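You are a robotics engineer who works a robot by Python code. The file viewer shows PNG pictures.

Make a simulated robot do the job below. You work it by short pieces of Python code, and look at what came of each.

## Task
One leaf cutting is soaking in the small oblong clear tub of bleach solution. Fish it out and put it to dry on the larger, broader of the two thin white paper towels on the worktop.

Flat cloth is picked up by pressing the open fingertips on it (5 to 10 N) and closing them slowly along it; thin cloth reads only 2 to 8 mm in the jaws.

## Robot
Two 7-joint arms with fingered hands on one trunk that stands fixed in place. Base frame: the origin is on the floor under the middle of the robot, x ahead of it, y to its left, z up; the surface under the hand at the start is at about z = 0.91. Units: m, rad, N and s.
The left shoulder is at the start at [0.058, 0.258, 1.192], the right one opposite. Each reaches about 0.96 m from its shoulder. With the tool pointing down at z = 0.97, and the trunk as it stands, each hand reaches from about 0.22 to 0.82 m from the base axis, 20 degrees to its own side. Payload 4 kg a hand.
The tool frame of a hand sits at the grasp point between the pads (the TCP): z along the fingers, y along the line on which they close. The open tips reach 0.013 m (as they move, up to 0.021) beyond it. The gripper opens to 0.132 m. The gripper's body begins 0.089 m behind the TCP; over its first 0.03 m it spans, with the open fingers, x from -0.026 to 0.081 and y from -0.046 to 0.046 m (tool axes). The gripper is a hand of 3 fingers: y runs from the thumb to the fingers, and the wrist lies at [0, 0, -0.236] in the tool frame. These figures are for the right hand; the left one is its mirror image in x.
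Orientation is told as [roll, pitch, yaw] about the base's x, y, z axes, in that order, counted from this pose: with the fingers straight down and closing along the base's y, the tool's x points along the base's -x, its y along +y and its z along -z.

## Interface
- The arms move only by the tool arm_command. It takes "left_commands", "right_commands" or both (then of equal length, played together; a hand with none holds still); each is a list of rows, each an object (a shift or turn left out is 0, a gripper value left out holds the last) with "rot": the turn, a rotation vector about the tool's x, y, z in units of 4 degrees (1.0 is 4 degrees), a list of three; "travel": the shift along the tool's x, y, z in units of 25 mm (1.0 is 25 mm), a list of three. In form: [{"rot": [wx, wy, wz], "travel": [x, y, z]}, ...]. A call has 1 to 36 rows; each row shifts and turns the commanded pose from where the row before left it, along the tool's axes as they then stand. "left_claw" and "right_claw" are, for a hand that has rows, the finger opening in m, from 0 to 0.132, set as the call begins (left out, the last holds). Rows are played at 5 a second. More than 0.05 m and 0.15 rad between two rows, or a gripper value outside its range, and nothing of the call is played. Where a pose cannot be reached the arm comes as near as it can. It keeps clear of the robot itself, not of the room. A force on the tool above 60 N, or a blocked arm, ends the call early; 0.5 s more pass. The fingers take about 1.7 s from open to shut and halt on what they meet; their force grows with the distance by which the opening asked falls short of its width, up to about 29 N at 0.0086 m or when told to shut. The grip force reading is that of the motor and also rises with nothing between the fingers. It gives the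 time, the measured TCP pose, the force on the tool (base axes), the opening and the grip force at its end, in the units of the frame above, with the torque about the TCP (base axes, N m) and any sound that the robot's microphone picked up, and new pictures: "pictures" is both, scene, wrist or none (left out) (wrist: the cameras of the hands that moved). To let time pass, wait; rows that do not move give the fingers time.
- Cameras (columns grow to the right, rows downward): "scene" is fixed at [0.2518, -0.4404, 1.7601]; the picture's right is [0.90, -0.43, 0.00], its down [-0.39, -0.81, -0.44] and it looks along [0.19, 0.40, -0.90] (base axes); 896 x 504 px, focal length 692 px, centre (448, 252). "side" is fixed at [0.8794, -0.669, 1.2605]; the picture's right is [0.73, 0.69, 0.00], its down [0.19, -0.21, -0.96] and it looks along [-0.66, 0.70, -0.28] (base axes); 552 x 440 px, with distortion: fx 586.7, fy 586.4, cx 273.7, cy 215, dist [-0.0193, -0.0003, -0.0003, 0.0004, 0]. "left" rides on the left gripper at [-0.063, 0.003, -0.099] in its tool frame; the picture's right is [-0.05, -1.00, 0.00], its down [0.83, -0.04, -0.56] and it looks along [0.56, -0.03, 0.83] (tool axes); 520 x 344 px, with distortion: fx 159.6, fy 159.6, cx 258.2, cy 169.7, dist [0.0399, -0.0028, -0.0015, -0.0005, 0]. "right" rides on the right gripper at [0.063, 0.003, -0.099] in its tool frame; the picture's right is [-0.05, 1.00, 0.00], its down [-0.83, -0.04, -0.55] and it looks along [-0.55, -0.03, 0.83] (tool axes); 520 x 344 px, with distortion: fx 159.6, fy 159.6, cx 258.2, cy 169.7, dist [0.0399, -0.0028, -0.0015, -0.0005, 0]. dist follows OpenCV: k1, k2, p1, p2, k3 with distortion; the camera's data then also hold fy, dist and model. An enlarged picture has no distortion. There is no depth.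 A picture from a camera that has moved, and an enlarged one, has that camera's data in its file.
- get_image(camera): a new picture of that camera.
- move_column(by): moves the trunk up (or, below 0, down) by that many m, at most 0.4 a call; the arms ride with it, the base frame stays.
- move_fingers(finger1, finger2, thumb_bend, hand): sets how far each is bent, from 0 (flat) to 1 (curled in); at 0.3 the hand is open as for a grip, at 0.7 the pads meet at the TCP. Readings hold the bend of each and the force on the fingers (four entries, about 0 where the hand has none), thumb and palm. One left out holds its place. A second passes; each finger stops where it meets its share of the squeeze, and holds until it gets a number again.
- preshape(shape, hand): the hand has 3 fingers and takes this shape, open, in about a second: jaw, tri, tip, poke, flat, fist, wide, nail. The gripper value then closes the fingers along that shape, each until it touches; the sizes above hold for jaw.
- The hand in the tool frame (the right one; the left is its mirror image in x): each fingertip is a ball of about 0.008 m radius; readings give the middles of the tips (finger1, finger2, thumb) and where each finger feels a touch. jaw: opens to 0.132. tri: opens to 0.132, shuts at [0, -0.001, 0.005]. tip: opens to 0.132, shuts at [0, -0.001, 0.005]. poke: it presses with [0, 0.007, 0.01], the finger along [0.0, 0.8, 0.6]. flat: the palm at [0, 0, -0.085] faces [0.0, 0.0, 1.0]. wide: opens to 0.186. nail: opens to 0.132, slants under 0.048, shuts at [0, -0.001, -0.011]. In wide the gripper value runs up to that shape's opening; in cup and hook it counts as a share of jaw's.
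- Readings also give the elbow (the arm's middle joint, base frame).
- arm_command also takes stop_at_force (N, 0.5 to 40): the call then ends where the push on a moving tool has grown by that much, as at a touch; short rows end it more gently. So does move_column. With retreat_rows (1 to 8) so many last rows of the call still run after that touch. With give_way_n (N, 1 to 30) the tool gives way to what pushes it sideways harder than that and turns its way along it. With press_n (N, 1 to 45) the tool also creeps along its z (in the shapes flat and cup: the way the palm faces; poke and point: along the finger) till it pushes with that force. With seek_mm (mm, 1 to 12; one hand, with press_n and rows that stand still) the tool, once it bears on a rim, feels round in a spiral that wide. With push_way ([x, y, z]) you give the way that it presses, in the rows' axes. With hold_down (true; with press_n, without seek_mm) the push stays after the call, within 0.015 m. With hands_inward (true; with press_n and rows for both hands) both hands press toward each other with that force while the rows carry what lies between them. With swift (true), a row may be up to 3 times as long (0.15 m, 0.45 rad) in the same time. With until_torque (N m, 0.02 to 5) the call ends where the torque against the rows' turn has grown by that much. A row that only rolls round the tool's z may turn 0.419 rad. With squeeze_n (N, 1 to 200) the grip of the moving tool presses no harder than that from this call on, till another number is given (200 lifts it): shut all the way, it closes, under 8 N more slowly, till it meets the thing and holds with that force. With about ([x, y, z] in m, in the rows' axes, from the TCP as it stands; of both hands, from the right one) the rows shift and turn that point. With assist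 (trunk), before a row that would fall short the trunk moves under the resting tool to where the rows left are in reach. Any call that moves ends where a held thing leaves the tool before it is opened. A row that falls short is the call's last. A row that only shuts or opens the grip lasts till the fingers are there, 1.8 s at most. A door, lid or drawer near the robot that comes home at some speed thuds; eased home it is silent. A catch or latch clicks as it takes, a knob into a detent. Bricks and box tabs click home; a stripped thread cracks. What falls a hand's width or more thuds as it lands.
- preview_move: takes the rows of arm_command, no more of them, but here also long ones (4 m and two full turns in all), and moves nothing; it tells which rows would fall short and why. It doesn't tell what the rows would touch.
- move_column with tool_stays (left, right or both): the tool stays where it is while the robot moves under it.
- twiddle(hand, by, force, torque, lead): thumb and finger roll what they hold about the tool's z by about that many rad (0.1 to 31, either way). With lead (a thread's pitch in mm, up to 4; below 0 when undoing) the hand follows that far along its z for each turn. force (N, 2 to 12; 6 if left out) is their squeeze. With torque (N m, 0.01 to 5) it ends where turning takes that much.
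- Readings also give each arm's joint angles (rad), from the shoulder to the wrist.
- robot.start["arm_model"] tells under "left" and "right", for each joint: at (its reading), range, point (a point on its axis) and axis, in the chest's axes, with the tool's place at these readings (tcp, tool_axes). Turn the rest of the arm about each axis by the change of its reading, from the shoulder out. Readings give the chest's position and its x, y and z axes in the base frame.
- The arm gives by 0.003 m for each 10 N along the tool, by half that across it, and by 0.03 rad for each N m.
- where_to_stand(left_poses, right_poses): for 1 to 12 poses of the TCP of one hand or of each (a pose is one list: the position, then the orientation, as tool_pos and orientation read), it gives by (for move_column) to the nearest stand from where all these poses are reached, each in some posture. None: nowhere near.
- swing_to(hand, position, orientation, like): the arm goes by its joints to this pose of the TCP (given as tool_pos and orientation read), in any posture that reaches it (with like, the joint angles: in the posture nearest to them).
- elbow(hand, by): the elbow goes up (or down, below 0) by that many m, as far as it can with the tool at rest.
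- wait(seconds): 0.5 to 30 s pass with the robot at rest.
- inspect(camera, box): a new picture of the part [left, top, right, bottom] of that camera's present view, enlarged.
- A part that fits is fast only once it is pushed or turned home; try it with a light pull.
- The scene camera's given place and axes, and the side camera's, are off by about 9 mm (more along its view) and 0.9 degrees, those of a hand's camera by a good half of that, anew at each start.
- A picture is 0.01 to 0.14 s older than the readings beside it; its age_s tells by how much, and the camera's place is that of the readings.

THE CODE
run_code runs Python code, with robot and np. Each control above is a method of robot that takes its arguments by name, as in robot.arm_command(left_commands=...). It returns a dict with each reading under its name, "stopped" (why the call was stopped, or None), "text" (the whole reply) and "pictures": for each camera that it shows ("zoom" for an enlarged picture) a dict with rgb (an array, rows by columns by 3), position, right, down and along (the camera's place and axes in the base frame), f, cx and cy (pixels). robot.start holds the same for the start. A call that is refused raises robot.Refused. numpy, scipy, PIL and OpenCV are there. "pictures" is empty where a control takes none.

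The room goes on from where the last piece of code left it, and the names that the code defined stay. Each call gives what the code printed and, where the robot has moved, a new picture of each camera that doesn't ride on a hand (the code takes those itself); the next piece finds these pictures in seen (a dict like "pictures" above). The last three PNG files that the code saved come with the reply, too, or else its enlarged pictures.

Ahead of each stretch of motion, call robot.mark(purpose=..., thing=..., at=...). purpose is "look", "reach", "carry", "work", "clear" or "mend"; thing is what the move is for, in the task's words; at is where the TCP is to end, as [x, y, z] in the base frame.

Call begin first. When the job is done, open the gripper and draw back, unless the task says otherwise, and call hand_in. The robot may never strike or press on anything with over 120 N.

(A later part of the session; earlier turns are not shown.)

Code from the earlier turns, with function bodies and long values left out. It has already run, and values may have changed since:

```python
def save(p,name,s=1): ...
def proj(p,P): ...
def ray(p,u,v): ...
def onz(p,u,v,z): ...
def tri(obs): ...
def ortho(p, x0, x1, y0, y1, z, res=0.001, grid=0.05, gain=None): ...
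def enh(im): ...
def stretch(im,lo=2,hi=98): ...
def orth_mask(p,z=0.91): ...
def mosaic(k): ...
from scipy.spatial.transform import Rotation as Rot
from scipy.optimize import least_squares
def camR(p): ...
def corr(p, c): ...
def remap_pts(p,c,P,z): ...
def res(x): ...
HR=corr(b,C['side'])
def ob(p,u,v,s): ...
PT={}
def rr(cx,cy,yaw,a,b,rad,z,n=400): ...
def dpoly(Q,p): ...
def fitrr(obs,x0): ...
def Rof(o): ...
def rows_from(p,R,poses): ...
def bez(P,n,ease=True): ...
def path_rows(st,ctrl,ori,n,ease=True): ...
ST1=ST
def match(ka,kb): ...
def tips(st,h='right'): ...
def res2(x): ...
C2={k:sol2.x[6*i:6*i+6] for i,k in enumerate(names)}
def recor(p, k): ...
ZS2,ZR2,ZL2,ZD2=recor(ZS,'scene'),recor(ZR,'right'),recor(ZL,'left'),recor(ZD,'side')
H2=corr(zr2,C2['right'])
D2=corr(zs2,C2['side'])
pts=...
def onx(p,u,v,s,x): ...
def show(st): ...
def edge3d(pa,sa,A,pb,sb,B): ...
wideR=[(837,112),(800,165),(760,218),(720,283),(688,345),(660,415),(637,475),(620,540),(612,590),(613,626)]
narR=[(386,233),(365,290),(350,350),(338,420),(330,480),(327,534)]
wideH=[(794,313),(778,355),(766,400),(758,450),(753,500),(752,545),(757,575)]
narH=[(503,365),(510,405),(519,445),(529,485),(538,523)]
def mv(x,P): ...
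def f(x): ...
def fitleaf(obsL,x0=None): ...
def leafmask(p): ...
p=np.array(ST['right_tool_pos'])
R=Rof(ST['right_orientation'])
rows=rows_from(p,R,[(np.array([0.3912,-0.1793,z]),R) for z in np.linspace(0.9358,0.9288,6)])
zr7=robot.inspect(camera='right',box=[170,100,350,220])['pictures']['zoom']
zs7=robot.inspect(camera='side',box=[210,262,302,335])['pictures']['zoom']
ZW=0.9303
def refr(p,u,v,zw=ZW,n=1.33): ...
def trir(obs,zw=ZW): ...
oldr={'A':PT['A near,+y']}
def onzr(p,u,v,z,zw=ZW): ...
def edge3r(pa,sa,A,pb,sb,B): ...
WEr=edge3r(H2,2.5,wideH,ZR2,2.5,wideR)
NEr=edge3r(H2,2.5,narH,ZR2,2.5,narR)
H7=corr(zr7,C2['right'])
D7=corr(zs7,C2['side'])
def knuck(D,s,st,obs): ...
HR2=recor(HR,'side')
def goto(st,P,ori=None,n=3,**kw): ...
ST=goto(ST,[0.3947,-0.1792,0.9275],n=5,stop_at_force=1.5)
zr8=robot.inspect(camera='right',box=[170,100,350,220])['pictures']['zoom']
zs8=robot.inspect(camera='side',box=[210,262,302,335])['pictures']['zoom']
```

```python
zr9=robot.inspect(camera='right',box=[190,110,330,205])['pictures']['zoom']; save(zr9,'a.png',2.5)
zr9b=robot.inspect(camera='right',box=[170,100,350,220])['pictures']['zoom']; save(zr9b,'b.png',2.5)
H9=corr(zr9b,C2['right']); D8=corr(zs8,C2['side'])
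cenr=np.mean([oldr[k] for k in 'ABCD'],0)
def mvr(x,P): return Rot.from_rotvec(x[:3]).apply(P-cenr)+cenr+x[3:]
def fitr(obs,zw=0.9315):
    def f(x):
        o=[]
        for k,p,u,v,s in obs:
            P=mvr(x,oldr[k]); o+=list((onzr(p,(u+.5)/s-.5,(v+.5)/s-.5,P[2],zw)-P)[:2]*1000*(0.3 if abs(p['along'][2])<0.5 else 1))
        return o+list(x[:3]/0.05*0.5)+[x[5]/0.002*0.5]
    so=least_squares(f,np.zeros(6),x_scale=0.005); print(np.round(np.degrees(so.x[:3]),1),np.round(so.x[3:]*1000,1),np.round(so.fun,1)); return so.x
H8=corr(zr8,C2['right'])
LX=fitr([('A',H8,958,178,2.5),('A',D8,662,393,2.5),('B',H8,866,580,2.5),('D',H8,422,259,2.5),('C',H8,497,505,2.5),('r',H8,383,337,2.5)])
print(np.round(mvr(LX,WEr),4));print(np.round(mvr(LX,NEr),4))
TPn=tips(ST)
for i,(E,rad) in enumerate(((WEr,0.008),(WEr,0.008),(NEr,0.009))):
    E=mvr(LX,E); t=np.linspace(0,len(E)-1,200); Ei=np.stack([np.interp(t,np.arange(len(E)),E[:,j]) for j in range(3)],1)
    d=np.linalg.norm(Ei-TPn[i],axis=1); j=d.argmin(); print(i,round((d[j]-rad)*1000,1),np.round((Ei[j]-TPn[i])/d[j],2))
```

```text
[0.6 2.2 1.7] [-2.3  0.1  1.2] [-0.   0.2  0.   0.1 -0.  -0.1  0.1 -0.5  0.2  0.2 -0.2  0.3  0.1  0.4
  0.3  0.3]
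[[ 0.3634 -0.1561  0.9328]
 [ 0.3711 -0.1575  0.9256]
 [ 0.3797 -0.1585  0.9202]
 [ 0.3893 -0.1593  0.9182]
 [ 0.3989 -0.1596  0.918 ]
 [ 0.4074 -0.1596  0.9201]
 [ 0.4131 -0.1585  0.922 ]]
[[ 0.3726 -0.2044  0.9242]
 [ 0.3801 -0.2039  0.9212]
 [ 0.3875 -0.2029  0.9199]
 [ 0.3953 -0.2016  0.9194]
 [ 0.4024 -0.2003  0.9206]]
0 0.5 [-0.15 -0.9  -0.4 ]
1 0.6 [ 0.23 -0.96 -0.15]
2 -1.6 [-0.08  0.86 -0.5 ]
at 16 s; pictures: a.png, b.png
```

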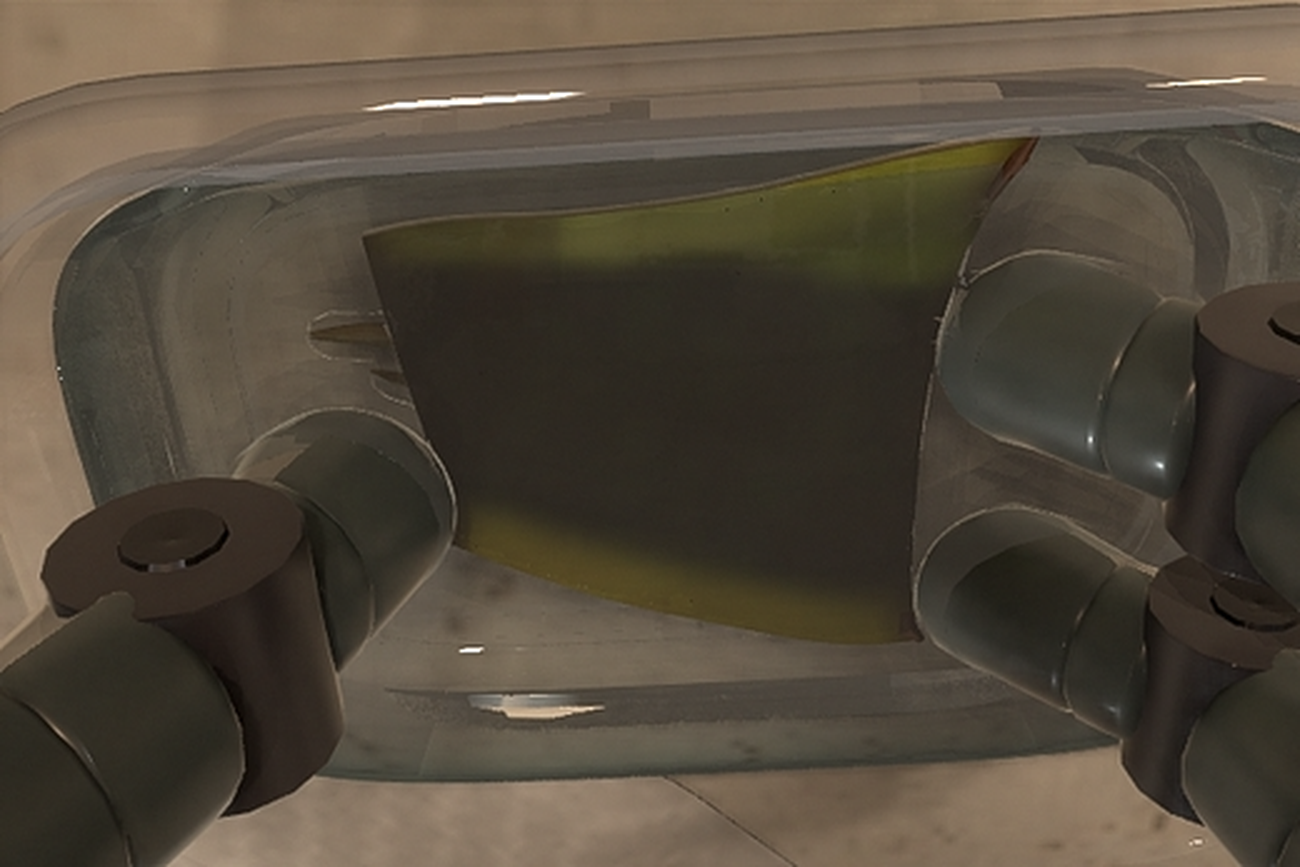

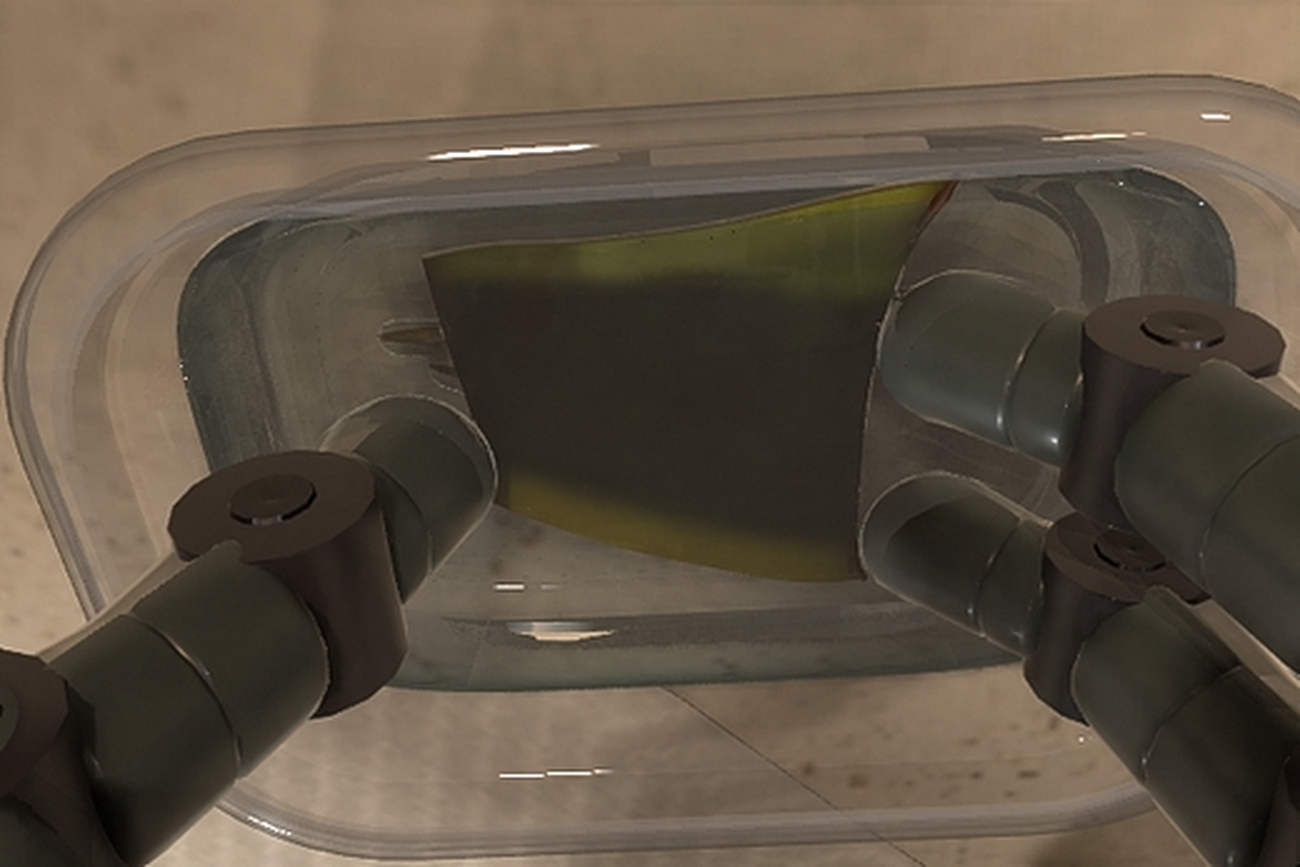

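```python
robot.mark(purpose='reach',thing='leaf cutting in the tub of bleach solution',at=list(ST['right_tool_pos']))
ST=robot.arm_command(right_commands=[{}]*4,right_claw=0.0,squeeze_n=5); show(ST); print(tips(ST),ST['right_bend'])
zr10=robot.inspect(camera='right',box=[170,100,350,220])['pictures']['zoom']; save(zr10,'a.png',2.5)
zs10=robot.inspect(camera='side',box=[210,262,302,335])['pictures']['zoom']; save(zs10,'b.png',2.5)
```

```text
None {'tool_pos': [0.3961, -0.1772, 0.9304], 'orientation': [0.003, 0.001, 0.024], 'force': [0.1, 1.1, 2.8], 'wrist_torque': [-0.02, -0.04, -0.01], 'finger_gap': 0.0296, 'finger_force': 5.0, 'finger forces': [1.9, 1.7, 0.1, 0.0, 4.0, 0.0], 'fingertips': [[0.0122, 0.0232, 0.0049], [-0.0122, 0.0217, 0.0044], [-0.0005, -0.0218, 0.0029]]} ['right_touch: [[0.0139, 0.0196, 0.0087], [-0.0137, 0.0188, 0.0106], [0.003, -0.0228, 0.013]]']
[[ 0.38334159 -0.15428498  0.92558182]
 [ 0.40777108 -0.15520048  0.92605292]
 [ 0.39711983 -0.198973    0.92743411]] [0.61, 0.62, 0.61]
at 18 s; pictures: scene, side, a.png, b.png
```

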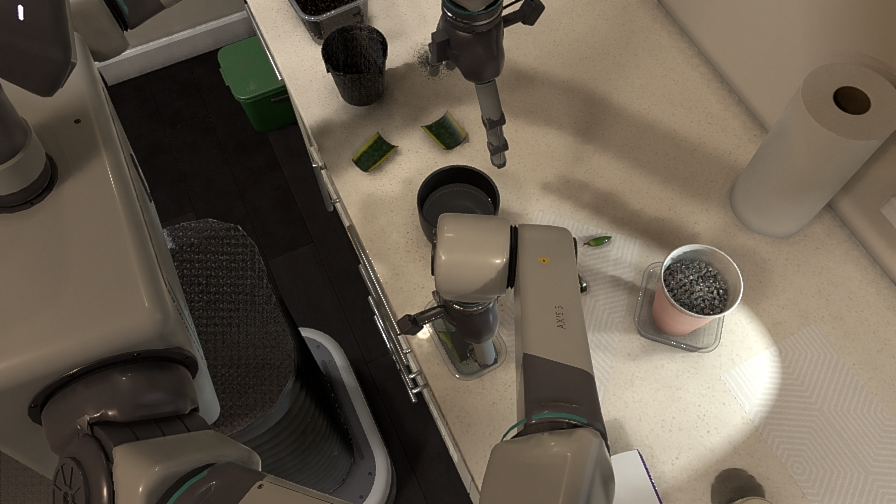

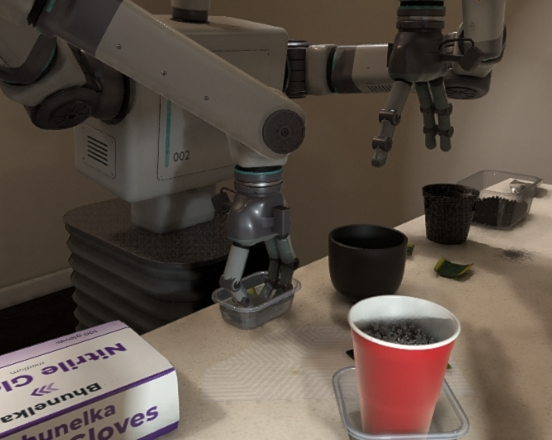

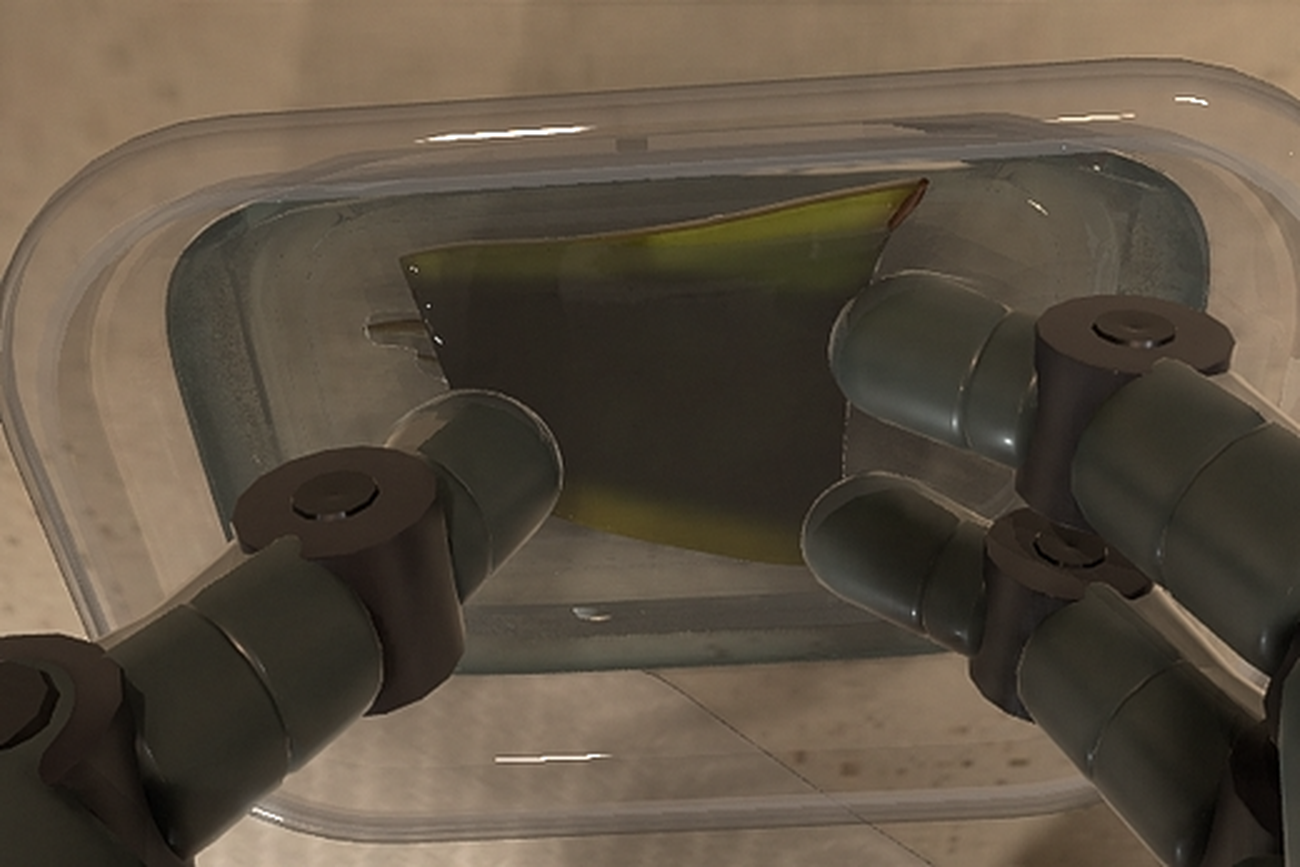

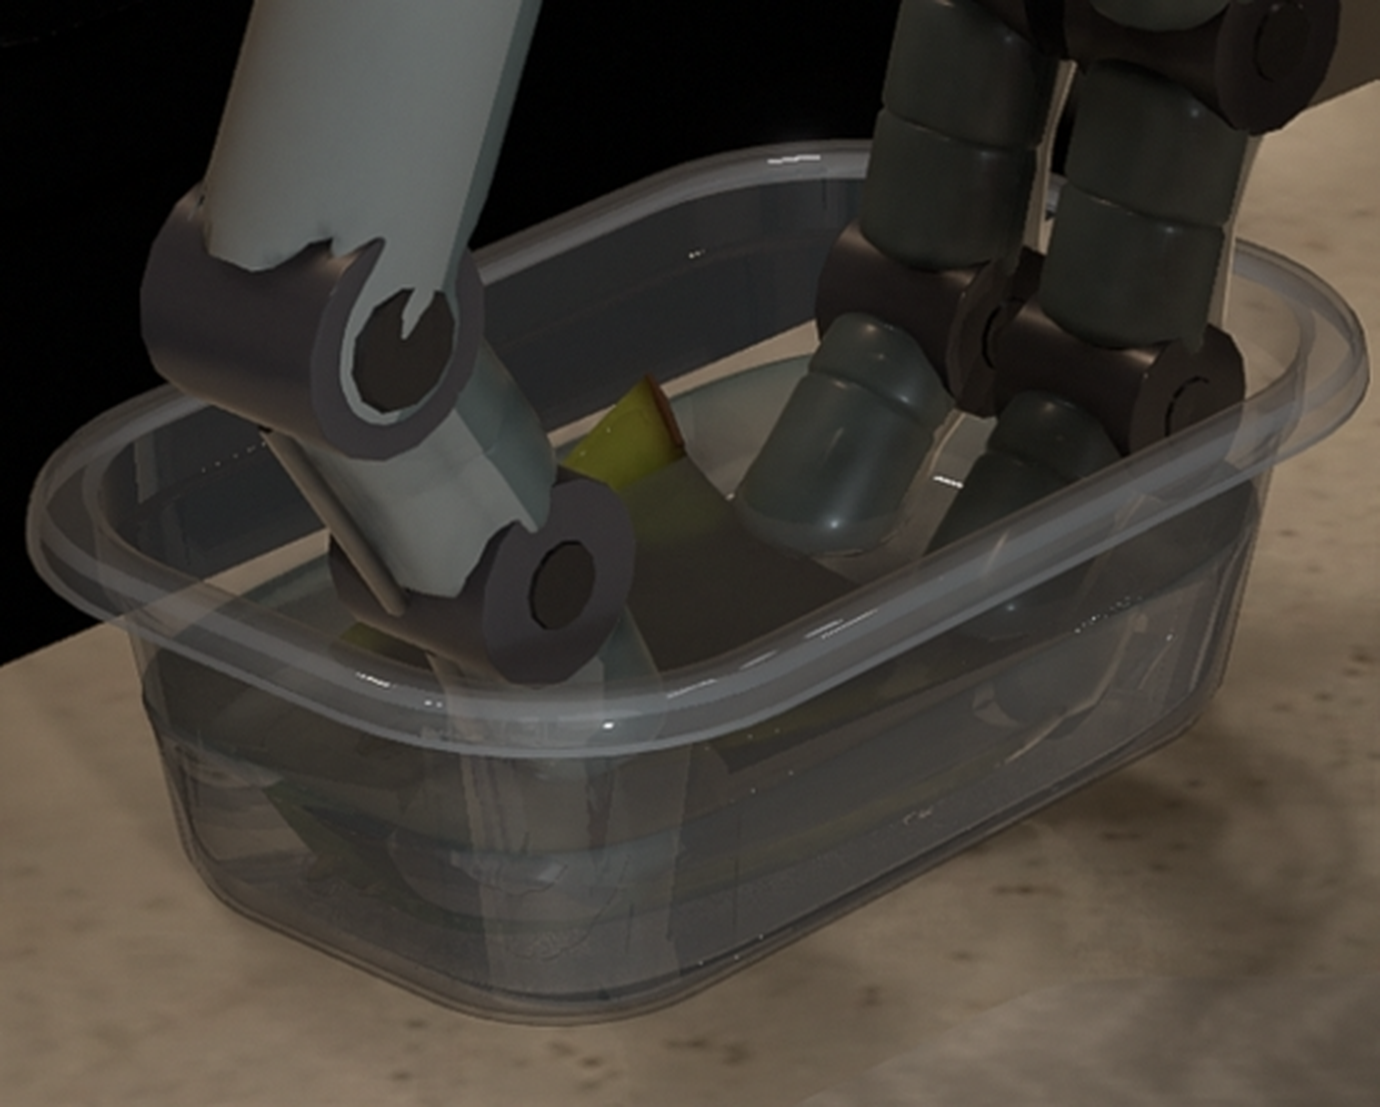

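```python
H10=corr(zr10,C2['right']); D10=corr(zs10,C2['side'])
LX=fitr([('A',H10,928,179,2.5),('A',D10,648,373,2.5),('D',H10,399,258,2.5),('r',H10,367,330,2.5)])
print(np.round(mvr(LX,WEr),4));print(np.round(mvr(LX,NEr),4))
print(ST['text'])
a=robot.inspect(camera='side',box=[215,285,275,333])['pictures']['zoom']; a['rgb']=np.clip((a['rgb']/255.)**0.75*1.5*255,0,255); save(a,'a.png',2.5)
c_=robot.inspect(camera='left',box=[315,135,395,190])['pictures']['zoom']; save(c_,'b.png',2.5)
```

```text
[2.4 3.6 2.3] [-1.4  0.   2.4] [ 0.   0.2 -0.3 -0.2  0.3 -0.6 -0.2  0.4  0.4  0.6  0.4  0.6]
[[ 0.3643 -0.1567  0.9353]
 [ 0.3718 -0.1578  0.9279]
 [ 0.3803 -0.1585  0.9222]
 [ 0.3899 -0.1591  0.9199]
 [ 0.3995 -0.1594  0.9195]
 [ 0.408  -0.1593  0.9214]
 [ 0.4137 -0.1582  0.9232]]
[[ 0.3738 -0.2046  0.9249]
 [ 0.3812 -0.2039  0.9218]
 [ 0.3886 -0.2028  0.9204]
 [ 0.3963 -0.2014  0.9197]
 [ 0.4034 -0.2     0.9207]]
t: 17.6
left_tool_pos: [0.491, 0.0142, 1.116]
left_orientation: [0.004, 0.002, -0.001]
left_force: [0.2, -0.5, -0.7]
left_mean force: [0.13, -0.09, 0.23]
left_wrist_torque: [-0.02, 0.02, -0.02]
left_finger_gap: 0.1318
left_finger_force: 0.0
left_shape: jaw
left_bend: [0.3, 0.3, 0.3]
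left_finger forces: [0.0, 0.1, 0.0, 0.0, 0.1, 0.0]
left_fingertips: [[-0.0121, 0.0751, 0.0057], [0.0123, 0.074, 0.0052], [0.0006, -0.0744, 0.0037]]
left_joint angles: [1.728, 0.34, -1.168, 1.524, -1.581, 1.979, -0.387]
left_elbow: [0.3868, 0.3477, 1.2094]
right_tool_pos: [0.3961, -0.1772, 0.9304]
right_orientation: [0.003, 0.001, 0.024]
right_force: [0.1, 1.1, 2.8]
right_mean force: [0.01, 0.26, 1.93]
right_wrist_torque: [-0.02, -0.04, -0.01]
right_finger_gap: 0.0296
right_finger_force: 5.0
right_shape: jaw
right_bend: [0.61, 0.62, 0.61]
right_finger forces: [1.9, 1.7, 0.1, 0.0, 4.0, 0.0]
right_fingertips: [[0.0122, 0.0232, 0.0049], [-0.0122, 0.0217, 0.0044], [-0.0005, -0.0218, 0.0029]]
right_touch: [[0.0139, 0.0196, 0.0087], [-0.0137, 0.0188, 0.0106], [0.003, -0.0228, 0.013]]
right_joint angles: [-0.653, 2.393, 0.639, 2.157, -1.257, 1.014, 2.602]
right_elbow: [0.2655, -0.4763, 1.3566]
right joints allow a turn about the tool's z of: [0.524, -5.585]
trunk travel left (down, up): [-0.225, 0.237]
chest position: [0.0239, -0.0007, 1.1957]
chest axes: [[0.989, 0.0001, -0.1481], [0.0, 1.0, 0.0006], [0.1481, -0.0006, 0.989]]
at 18 s; pictures: a.png, b.png
```

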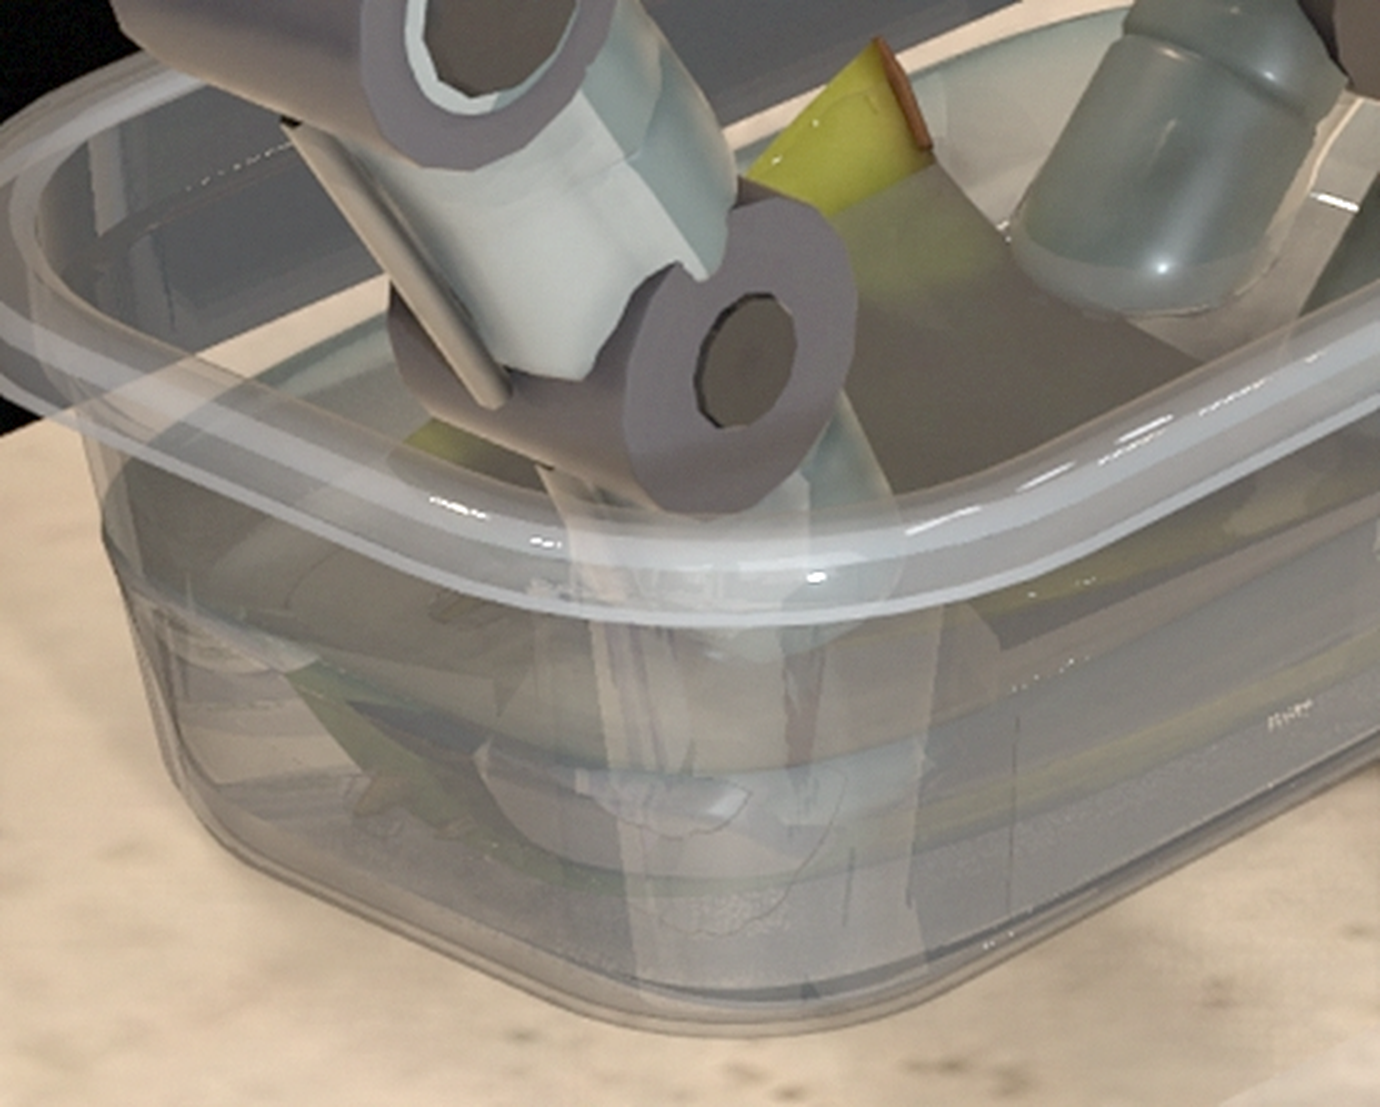

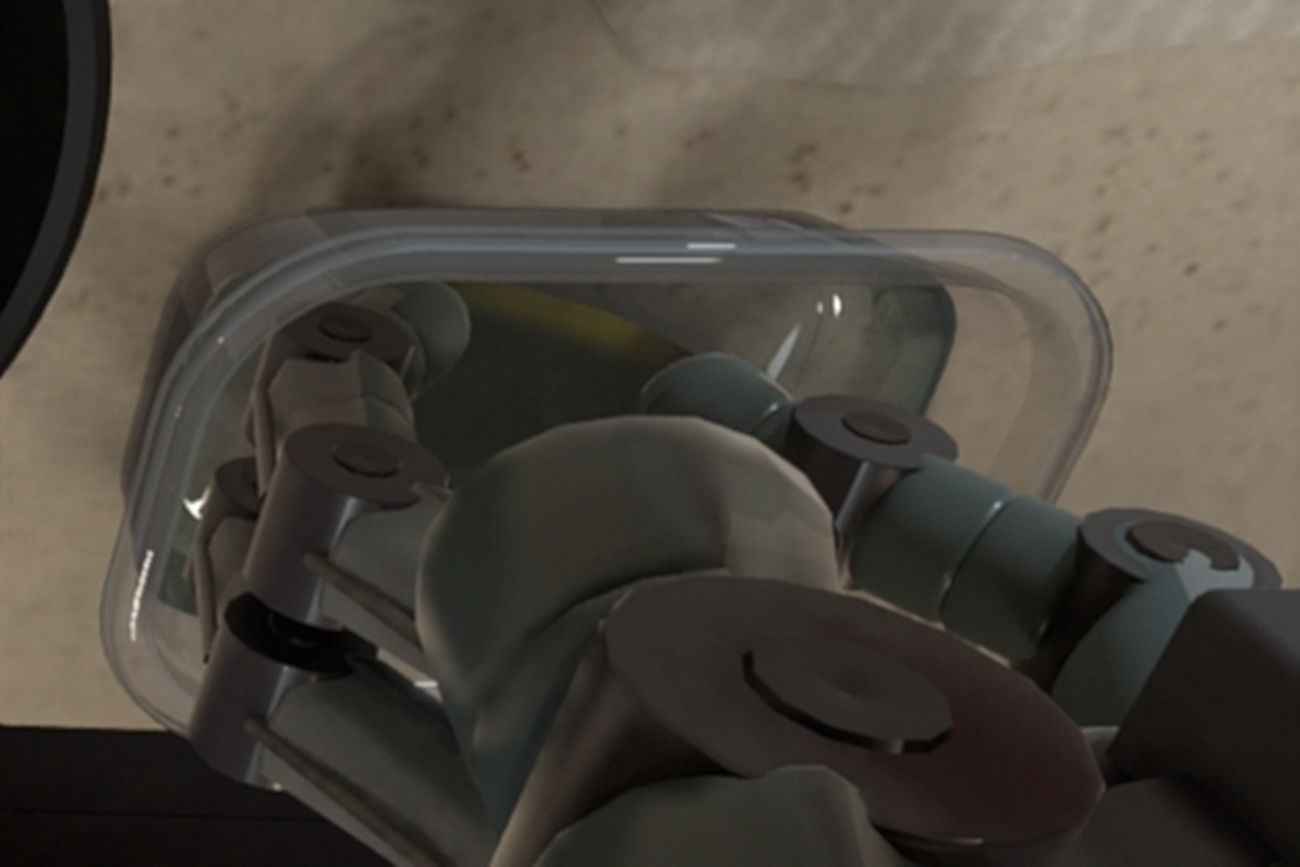

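```python
robot.mark(purpose='mend',thing='leaf cutting: reseat the two fingers lower on its cut end',at=[0.3945,-0.1825,0.929])
p=np.array(ST['right_tool_pos'])
ST=goto(ST,p+[-0.0012,-0.005,0.0],n=3); show(ST); print(tips(ST))
ST=robot.move_fingers(finger1=0.574,finger2=0.574,hand='right'); show(ST); print(tips(ST),ST['right_bend'])
zr11=robot.inspect(camera='right',box=[170,100,350,220])['pictures']['zoom']; save(zr11,'a.png',2.5)
zs11=robot.inspect(camera='side',box=[210,262,302,335])['pictures']['zoom']; save(zs11,'b.png',2.5)
```

```text
None {'tool_pos': [0.3955, -0.1827, 0.9303], 'orientation': [0.006, 0.001, 0.024], 'force': [0.8, 0.9, 3.9], 'wrist_torque': [0.07, -0.01, 0.0], 'finger_gap': 0.0284, 'finger_force': 5.6, 'finger forces': [2.8, 2.8, 0.0, 0.0, 4.4, 0.1], 'fingertips': [[0.0119, 0.0206, 0.0048], [-0.0122, 0.0217, 0.0044], [-0.0004, -0.0213, 0.0026]]} ['right_touch: [[0.0148, 0.0201, 0.011], [-0.0142, 0.0183, 0.0116], [0.0028, -0.0228, 0.0122]]']
[[ 0.38310372 -0.1623632   0.92563559]
 [ 0.40717084 -0.16068758  0.92601808]
 [ 0.39640793 -0.20396835  0.92757185]]
None {'tool_pos': [0.3953, -0.1846, 0.9289], 'orientation': [0.003, 0.003, 0.024], 'force': [0.7, -0.6, 2.1], 'wrist_torque': [-0.01, -0.01, 0.01], 'finger_gap': 0.0368, 'finger_force': 1.1, 'finger forces': [0.1, 0.2, 0.0, 0.1, 1.5, 0.0], 'fingertips': [[0.0127, 0.0286, 0.0056], [-0.0113, 0.0279, 0.0049], [-0.0004, -0.0213, 0.0026]]} ['right_touch: [-, [-0.0134, 0.0542, -0.0179], [0.0023, -0.0199, 0.0095]]']
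[[ 0.38190044 -0.15629674  0.92342395]
 [ 0.40591236 -0.15642264  0.92404984]
 [ 0.39620286 -0.20587657  0.92623492]] [0.57, 0.58, 0.62]
at 20 s; pictures: scene, side, a.png, b.png
```

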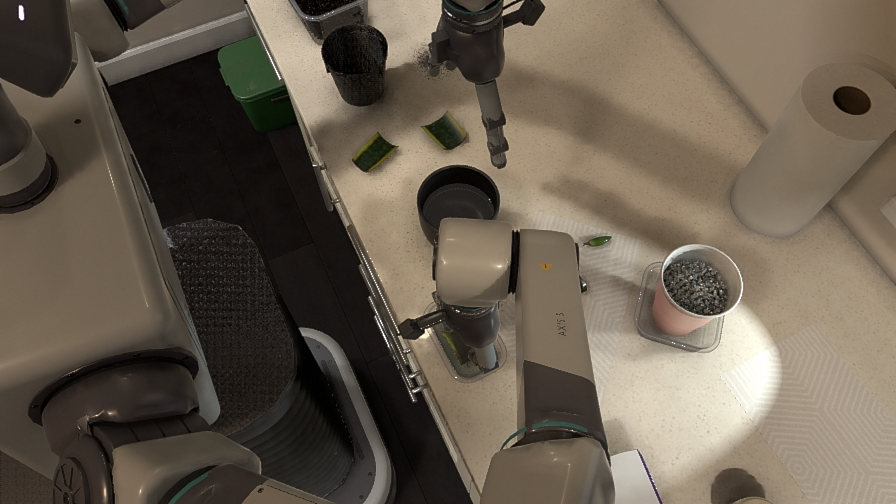

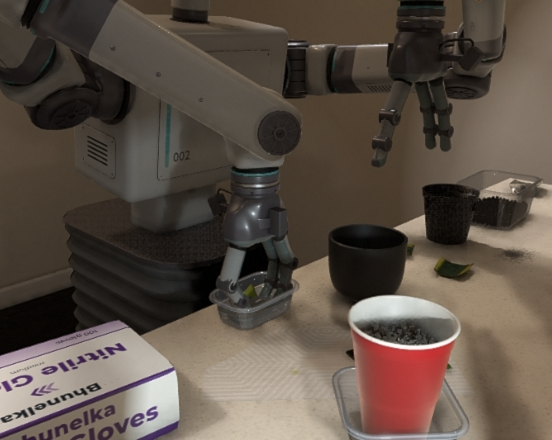

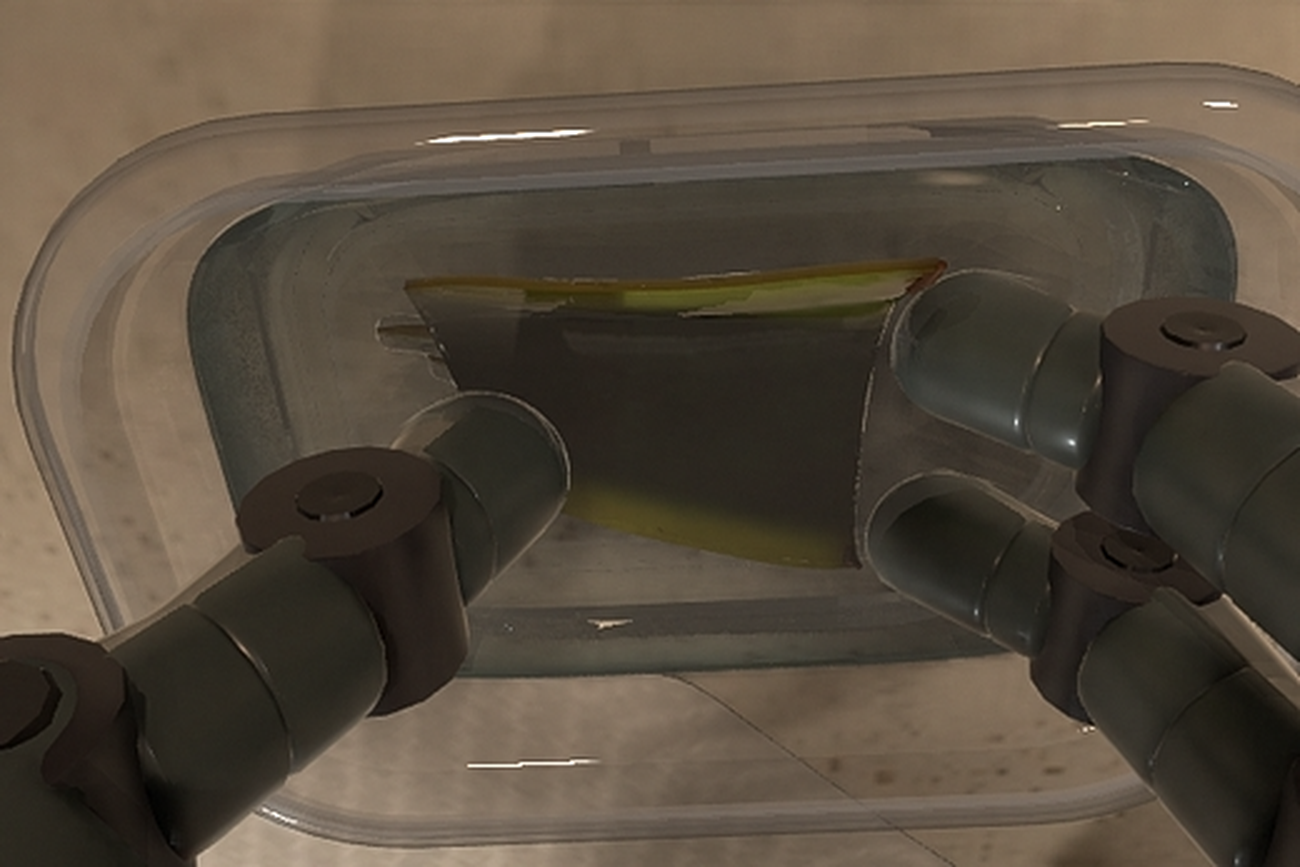

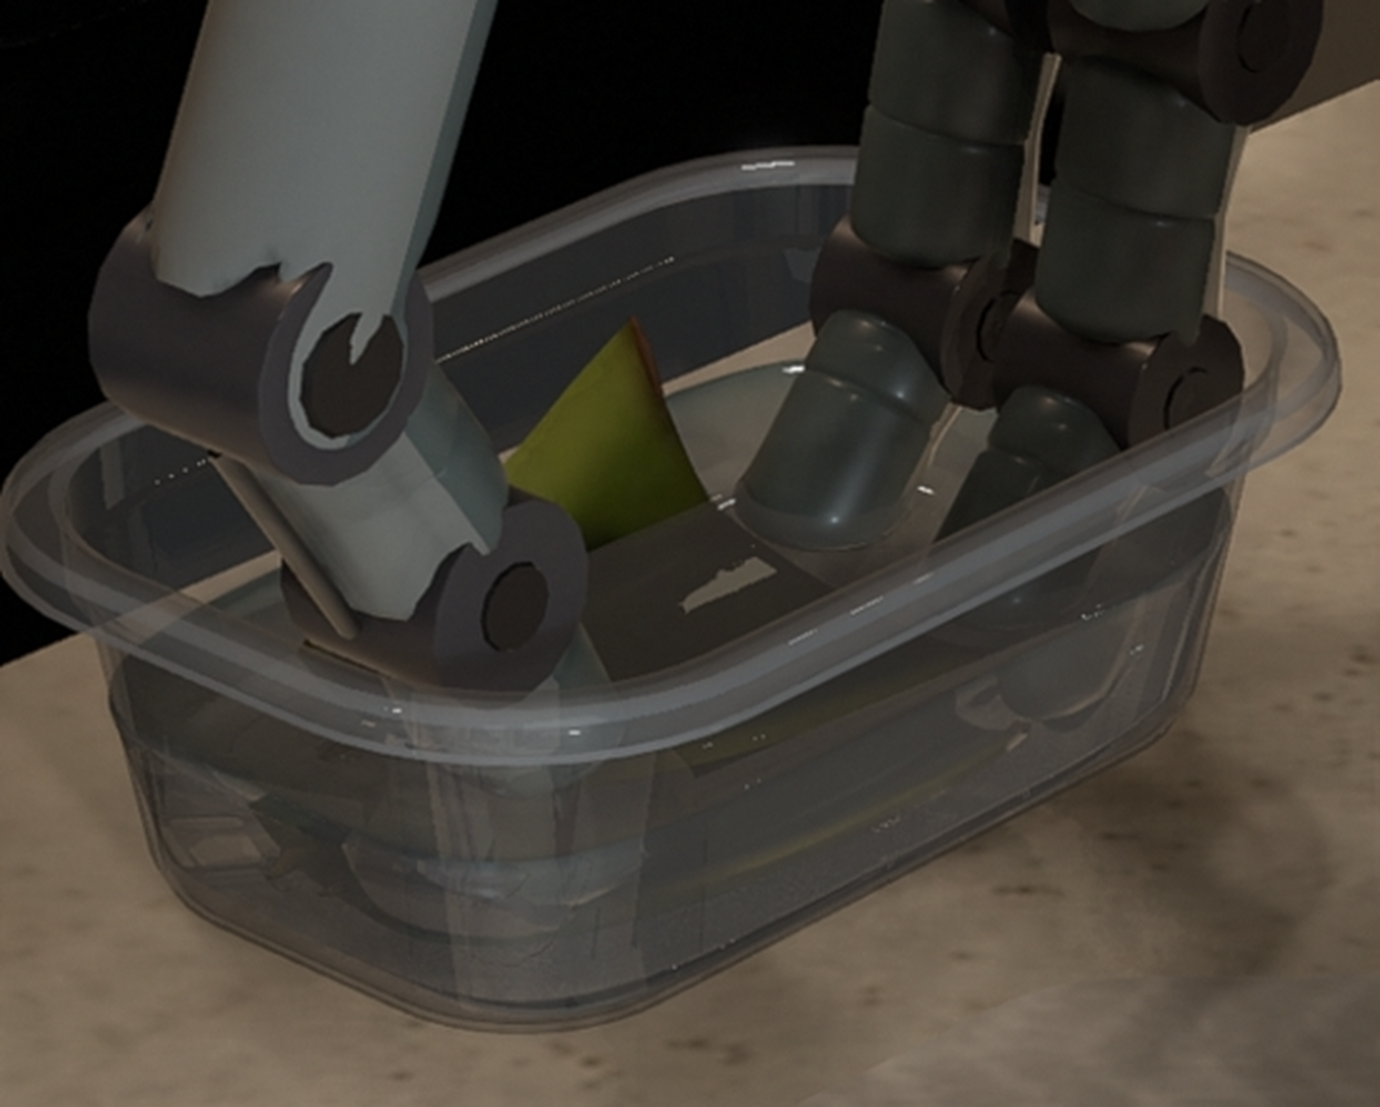

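```python
H11=corr(zr11,C2['right']); D11=corr(zs11,C2['side'])
def fitr(obs,zw=0.9315,x0=None):
    def f(x):
        o=[]
        for k,p,u,v,s in obs:
            P=mvr(x,oldr[k]); o+=list((onzr(p,(u+.5)/s-.5,(v+.5)/s-.5,P[2],zw)-P)[:2]*1000*(0.3 if abs(p['along'][2])<0.5 else 1))
        return o+list(x[:3]/0.3*0.5)
    so=least_squares(f,np.zeros(6) if x0 is None else x0,x_scale=0.005); print(np.round(np.degrees(so.x[:3]),1),np.round(so.x[3:]*1000,1),np.round(so.fun,1)); return so.x
LX=fitr([('A',H11,946,261,2.5),('A',D11,633,319,2.5),('D',H11,404,285,2.5),('r',H11,377,330,2.5),('B',H11,862,568,2.5)],x0=np.array([0,0.3,0,0,-0.005,0.004]))
print(np.round(mvr(LX,WEr),4));print(np.round(mvr(LX,NEr),4))
import matplotlib; matplotlib.use('Agg'); import matplotlib.pyplot as plt
def plot(LX,st):
    TPn=tips(st); fig,ax=plt.subplots(1,2,figsize=(13,6))
    W_,N_=mvr(LX,WEr),mvr(LX,NEr)
    for a_,(i,j) in zip(ax,((0,2),(0,1))):
        a_.plot(W_[:,i],W_[:,j],'g.-');a_.plot(N_[:,i],N_[:,j],'b.-')
        for P,rad,c in zip(TPn,(.008,.008,.009),'ggb'): a_.add_patch(plt.Circle((P[i],P[j]),rad,fill=False,color=c)); a_.plot(P[i],P[j],c+'+')
        a_.set_aspect('equal');a_.grid()
    ax[0].axhline(0.913,color='k'); plt.savefig('a.png'); plt.close()
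plot(LX,ST)
```

```text
[ 6.  16.2  2.6] [-1.7 -4.8  4.1] [-0.1  0.2  0.1 -0.1  0.3 -0.6 -0.3  0.3  0.1  0.1  0.2  0.5  0.1]
[[ 0.3666 -0.1625  0.9436]
 [ 0.3723 -0.163   0.9346]
 [ 0.3794 -0.1633  0.9272]
 [ 0.3882 -0.1637  0.9229]
 [ 0.3975 -0.1637  0.9204]
 [ 0.4062 -0.1637  0.9203]
 [ 0.4121 -0.1625  0.9209]]
[[ 0.3737 -0.2095  0.9286]
 [ 0.3802 -0.2086  0.9239]
 [ 0.3871 -0.2073  0.921 ]
 [ 0.3945 -0.2057  0.9188]
 [ 0.4017 -0.2043  0.9183]]
Traceback (most recent call last):
  File "code32", line 12, in <module>
    import matplotlib; matplotlib.use('Agg'); import matplotlib.pyplot as plt
    ^^^^^^^^^^^^^^^^^
ModuleNotFoundError: No module named 'matplotlib'
at 20 s; pictures: none, as the robot has not moved
```

```python
p=np.array(ST['right_tool_pos']);R=Rof(ST['right_orientation']); th=np.array([0,-0.0213,0.008])
ori=[0.003-0.035,0.003+0.022,0.024]; Q_=Rof(ori)
P=p+R@th-Q_@th+[0,-0.0005,0.0002]
ST=goto(ST,P,ori,n=4); show(ST); print(tips(ST))
zr12=robot.inspect(camera='right',box=[170,100,350,220])['pictures']['zoom']; save(zr12,'c.png',2.5)
robot.mark(purpose='reach',thing='leaf cutting in the tub of bleach solution',at=list(ST['right_tool_pos']))
ST=robot.move_fingers(finger1=0.605,finger2=0.60,hand='right'); show(ST); print(tips(ST),ST['right_bend'])
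zr13=robot.inspect(camera='right',box=[170,100,350,220])['pictures']['zoom']; save(zr13,'a.png',2.5)
zs13=robot.inspect(camera='side',box=[210,262,302,335])['pictures']['zoom']; save(zs13,'b.png',2.5)
```

```text
None {'tool_pos': [0.3942, -0.1845, 0.9277], 'orientation': [-0.033, 0.023, 0.024], 'force': [0.2, -0.4, 1.1], 'wrist_torque': [0.02, 0.02, 0.03], 'finger_gap': 0.037, 'finger_force': 0.1, 'finger forces': [0.1, 0.3, 0.1, 0.0, 0.5, 0.0], 'fingertips': [[0.0125, 0.0298, 0.0053], [-0.0119, 0.0275, 0.0036], [-0.0004, -0.0213, 0.0026]]} ['right_touch: [-, -, [0.0019, -0.0194, 0.0113]]']
[[ 0.38085197 -0.15520298  0.9217088 ]
 [ 0.40533311 -0.15685862  0.92292214]
 [ 0.39506912 -0.20585948  0.92579549]]
None {'tool_pos': [0.3953, -0.1842, 0.9281], 'orientation': [-0.03, 0.02, 0.026], 'force': [0.0, -0.1, 2.3], 'wrist_torque': [0.09, -0.03, -0.01], 'finger_gap': 0.0328, 'finger_force': 1.6, 'finger forces': [0.1, 2.5, 0.1, 0.1, 0.2, 0.0], 'fingertips': [[0.0124, 0.0264, 0.0052], [-0.0121, 0.026, 0.006], [-0.0003, -0.0225, 0.0025]]} ['right_touch: [-, [-0.0162, 0.0264, 0.0151], -]']
[[ 0.38210497 -0.15830213  0.92235964]
 [ 0.40658706 -0.15808942  0.92108219]
 [ 0.39614999 -0.20675039  0.92627039]] [0.6, 0.59, 0.61]
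at 22 s; pictures: scene, side, c.png, a.png, b.png
```

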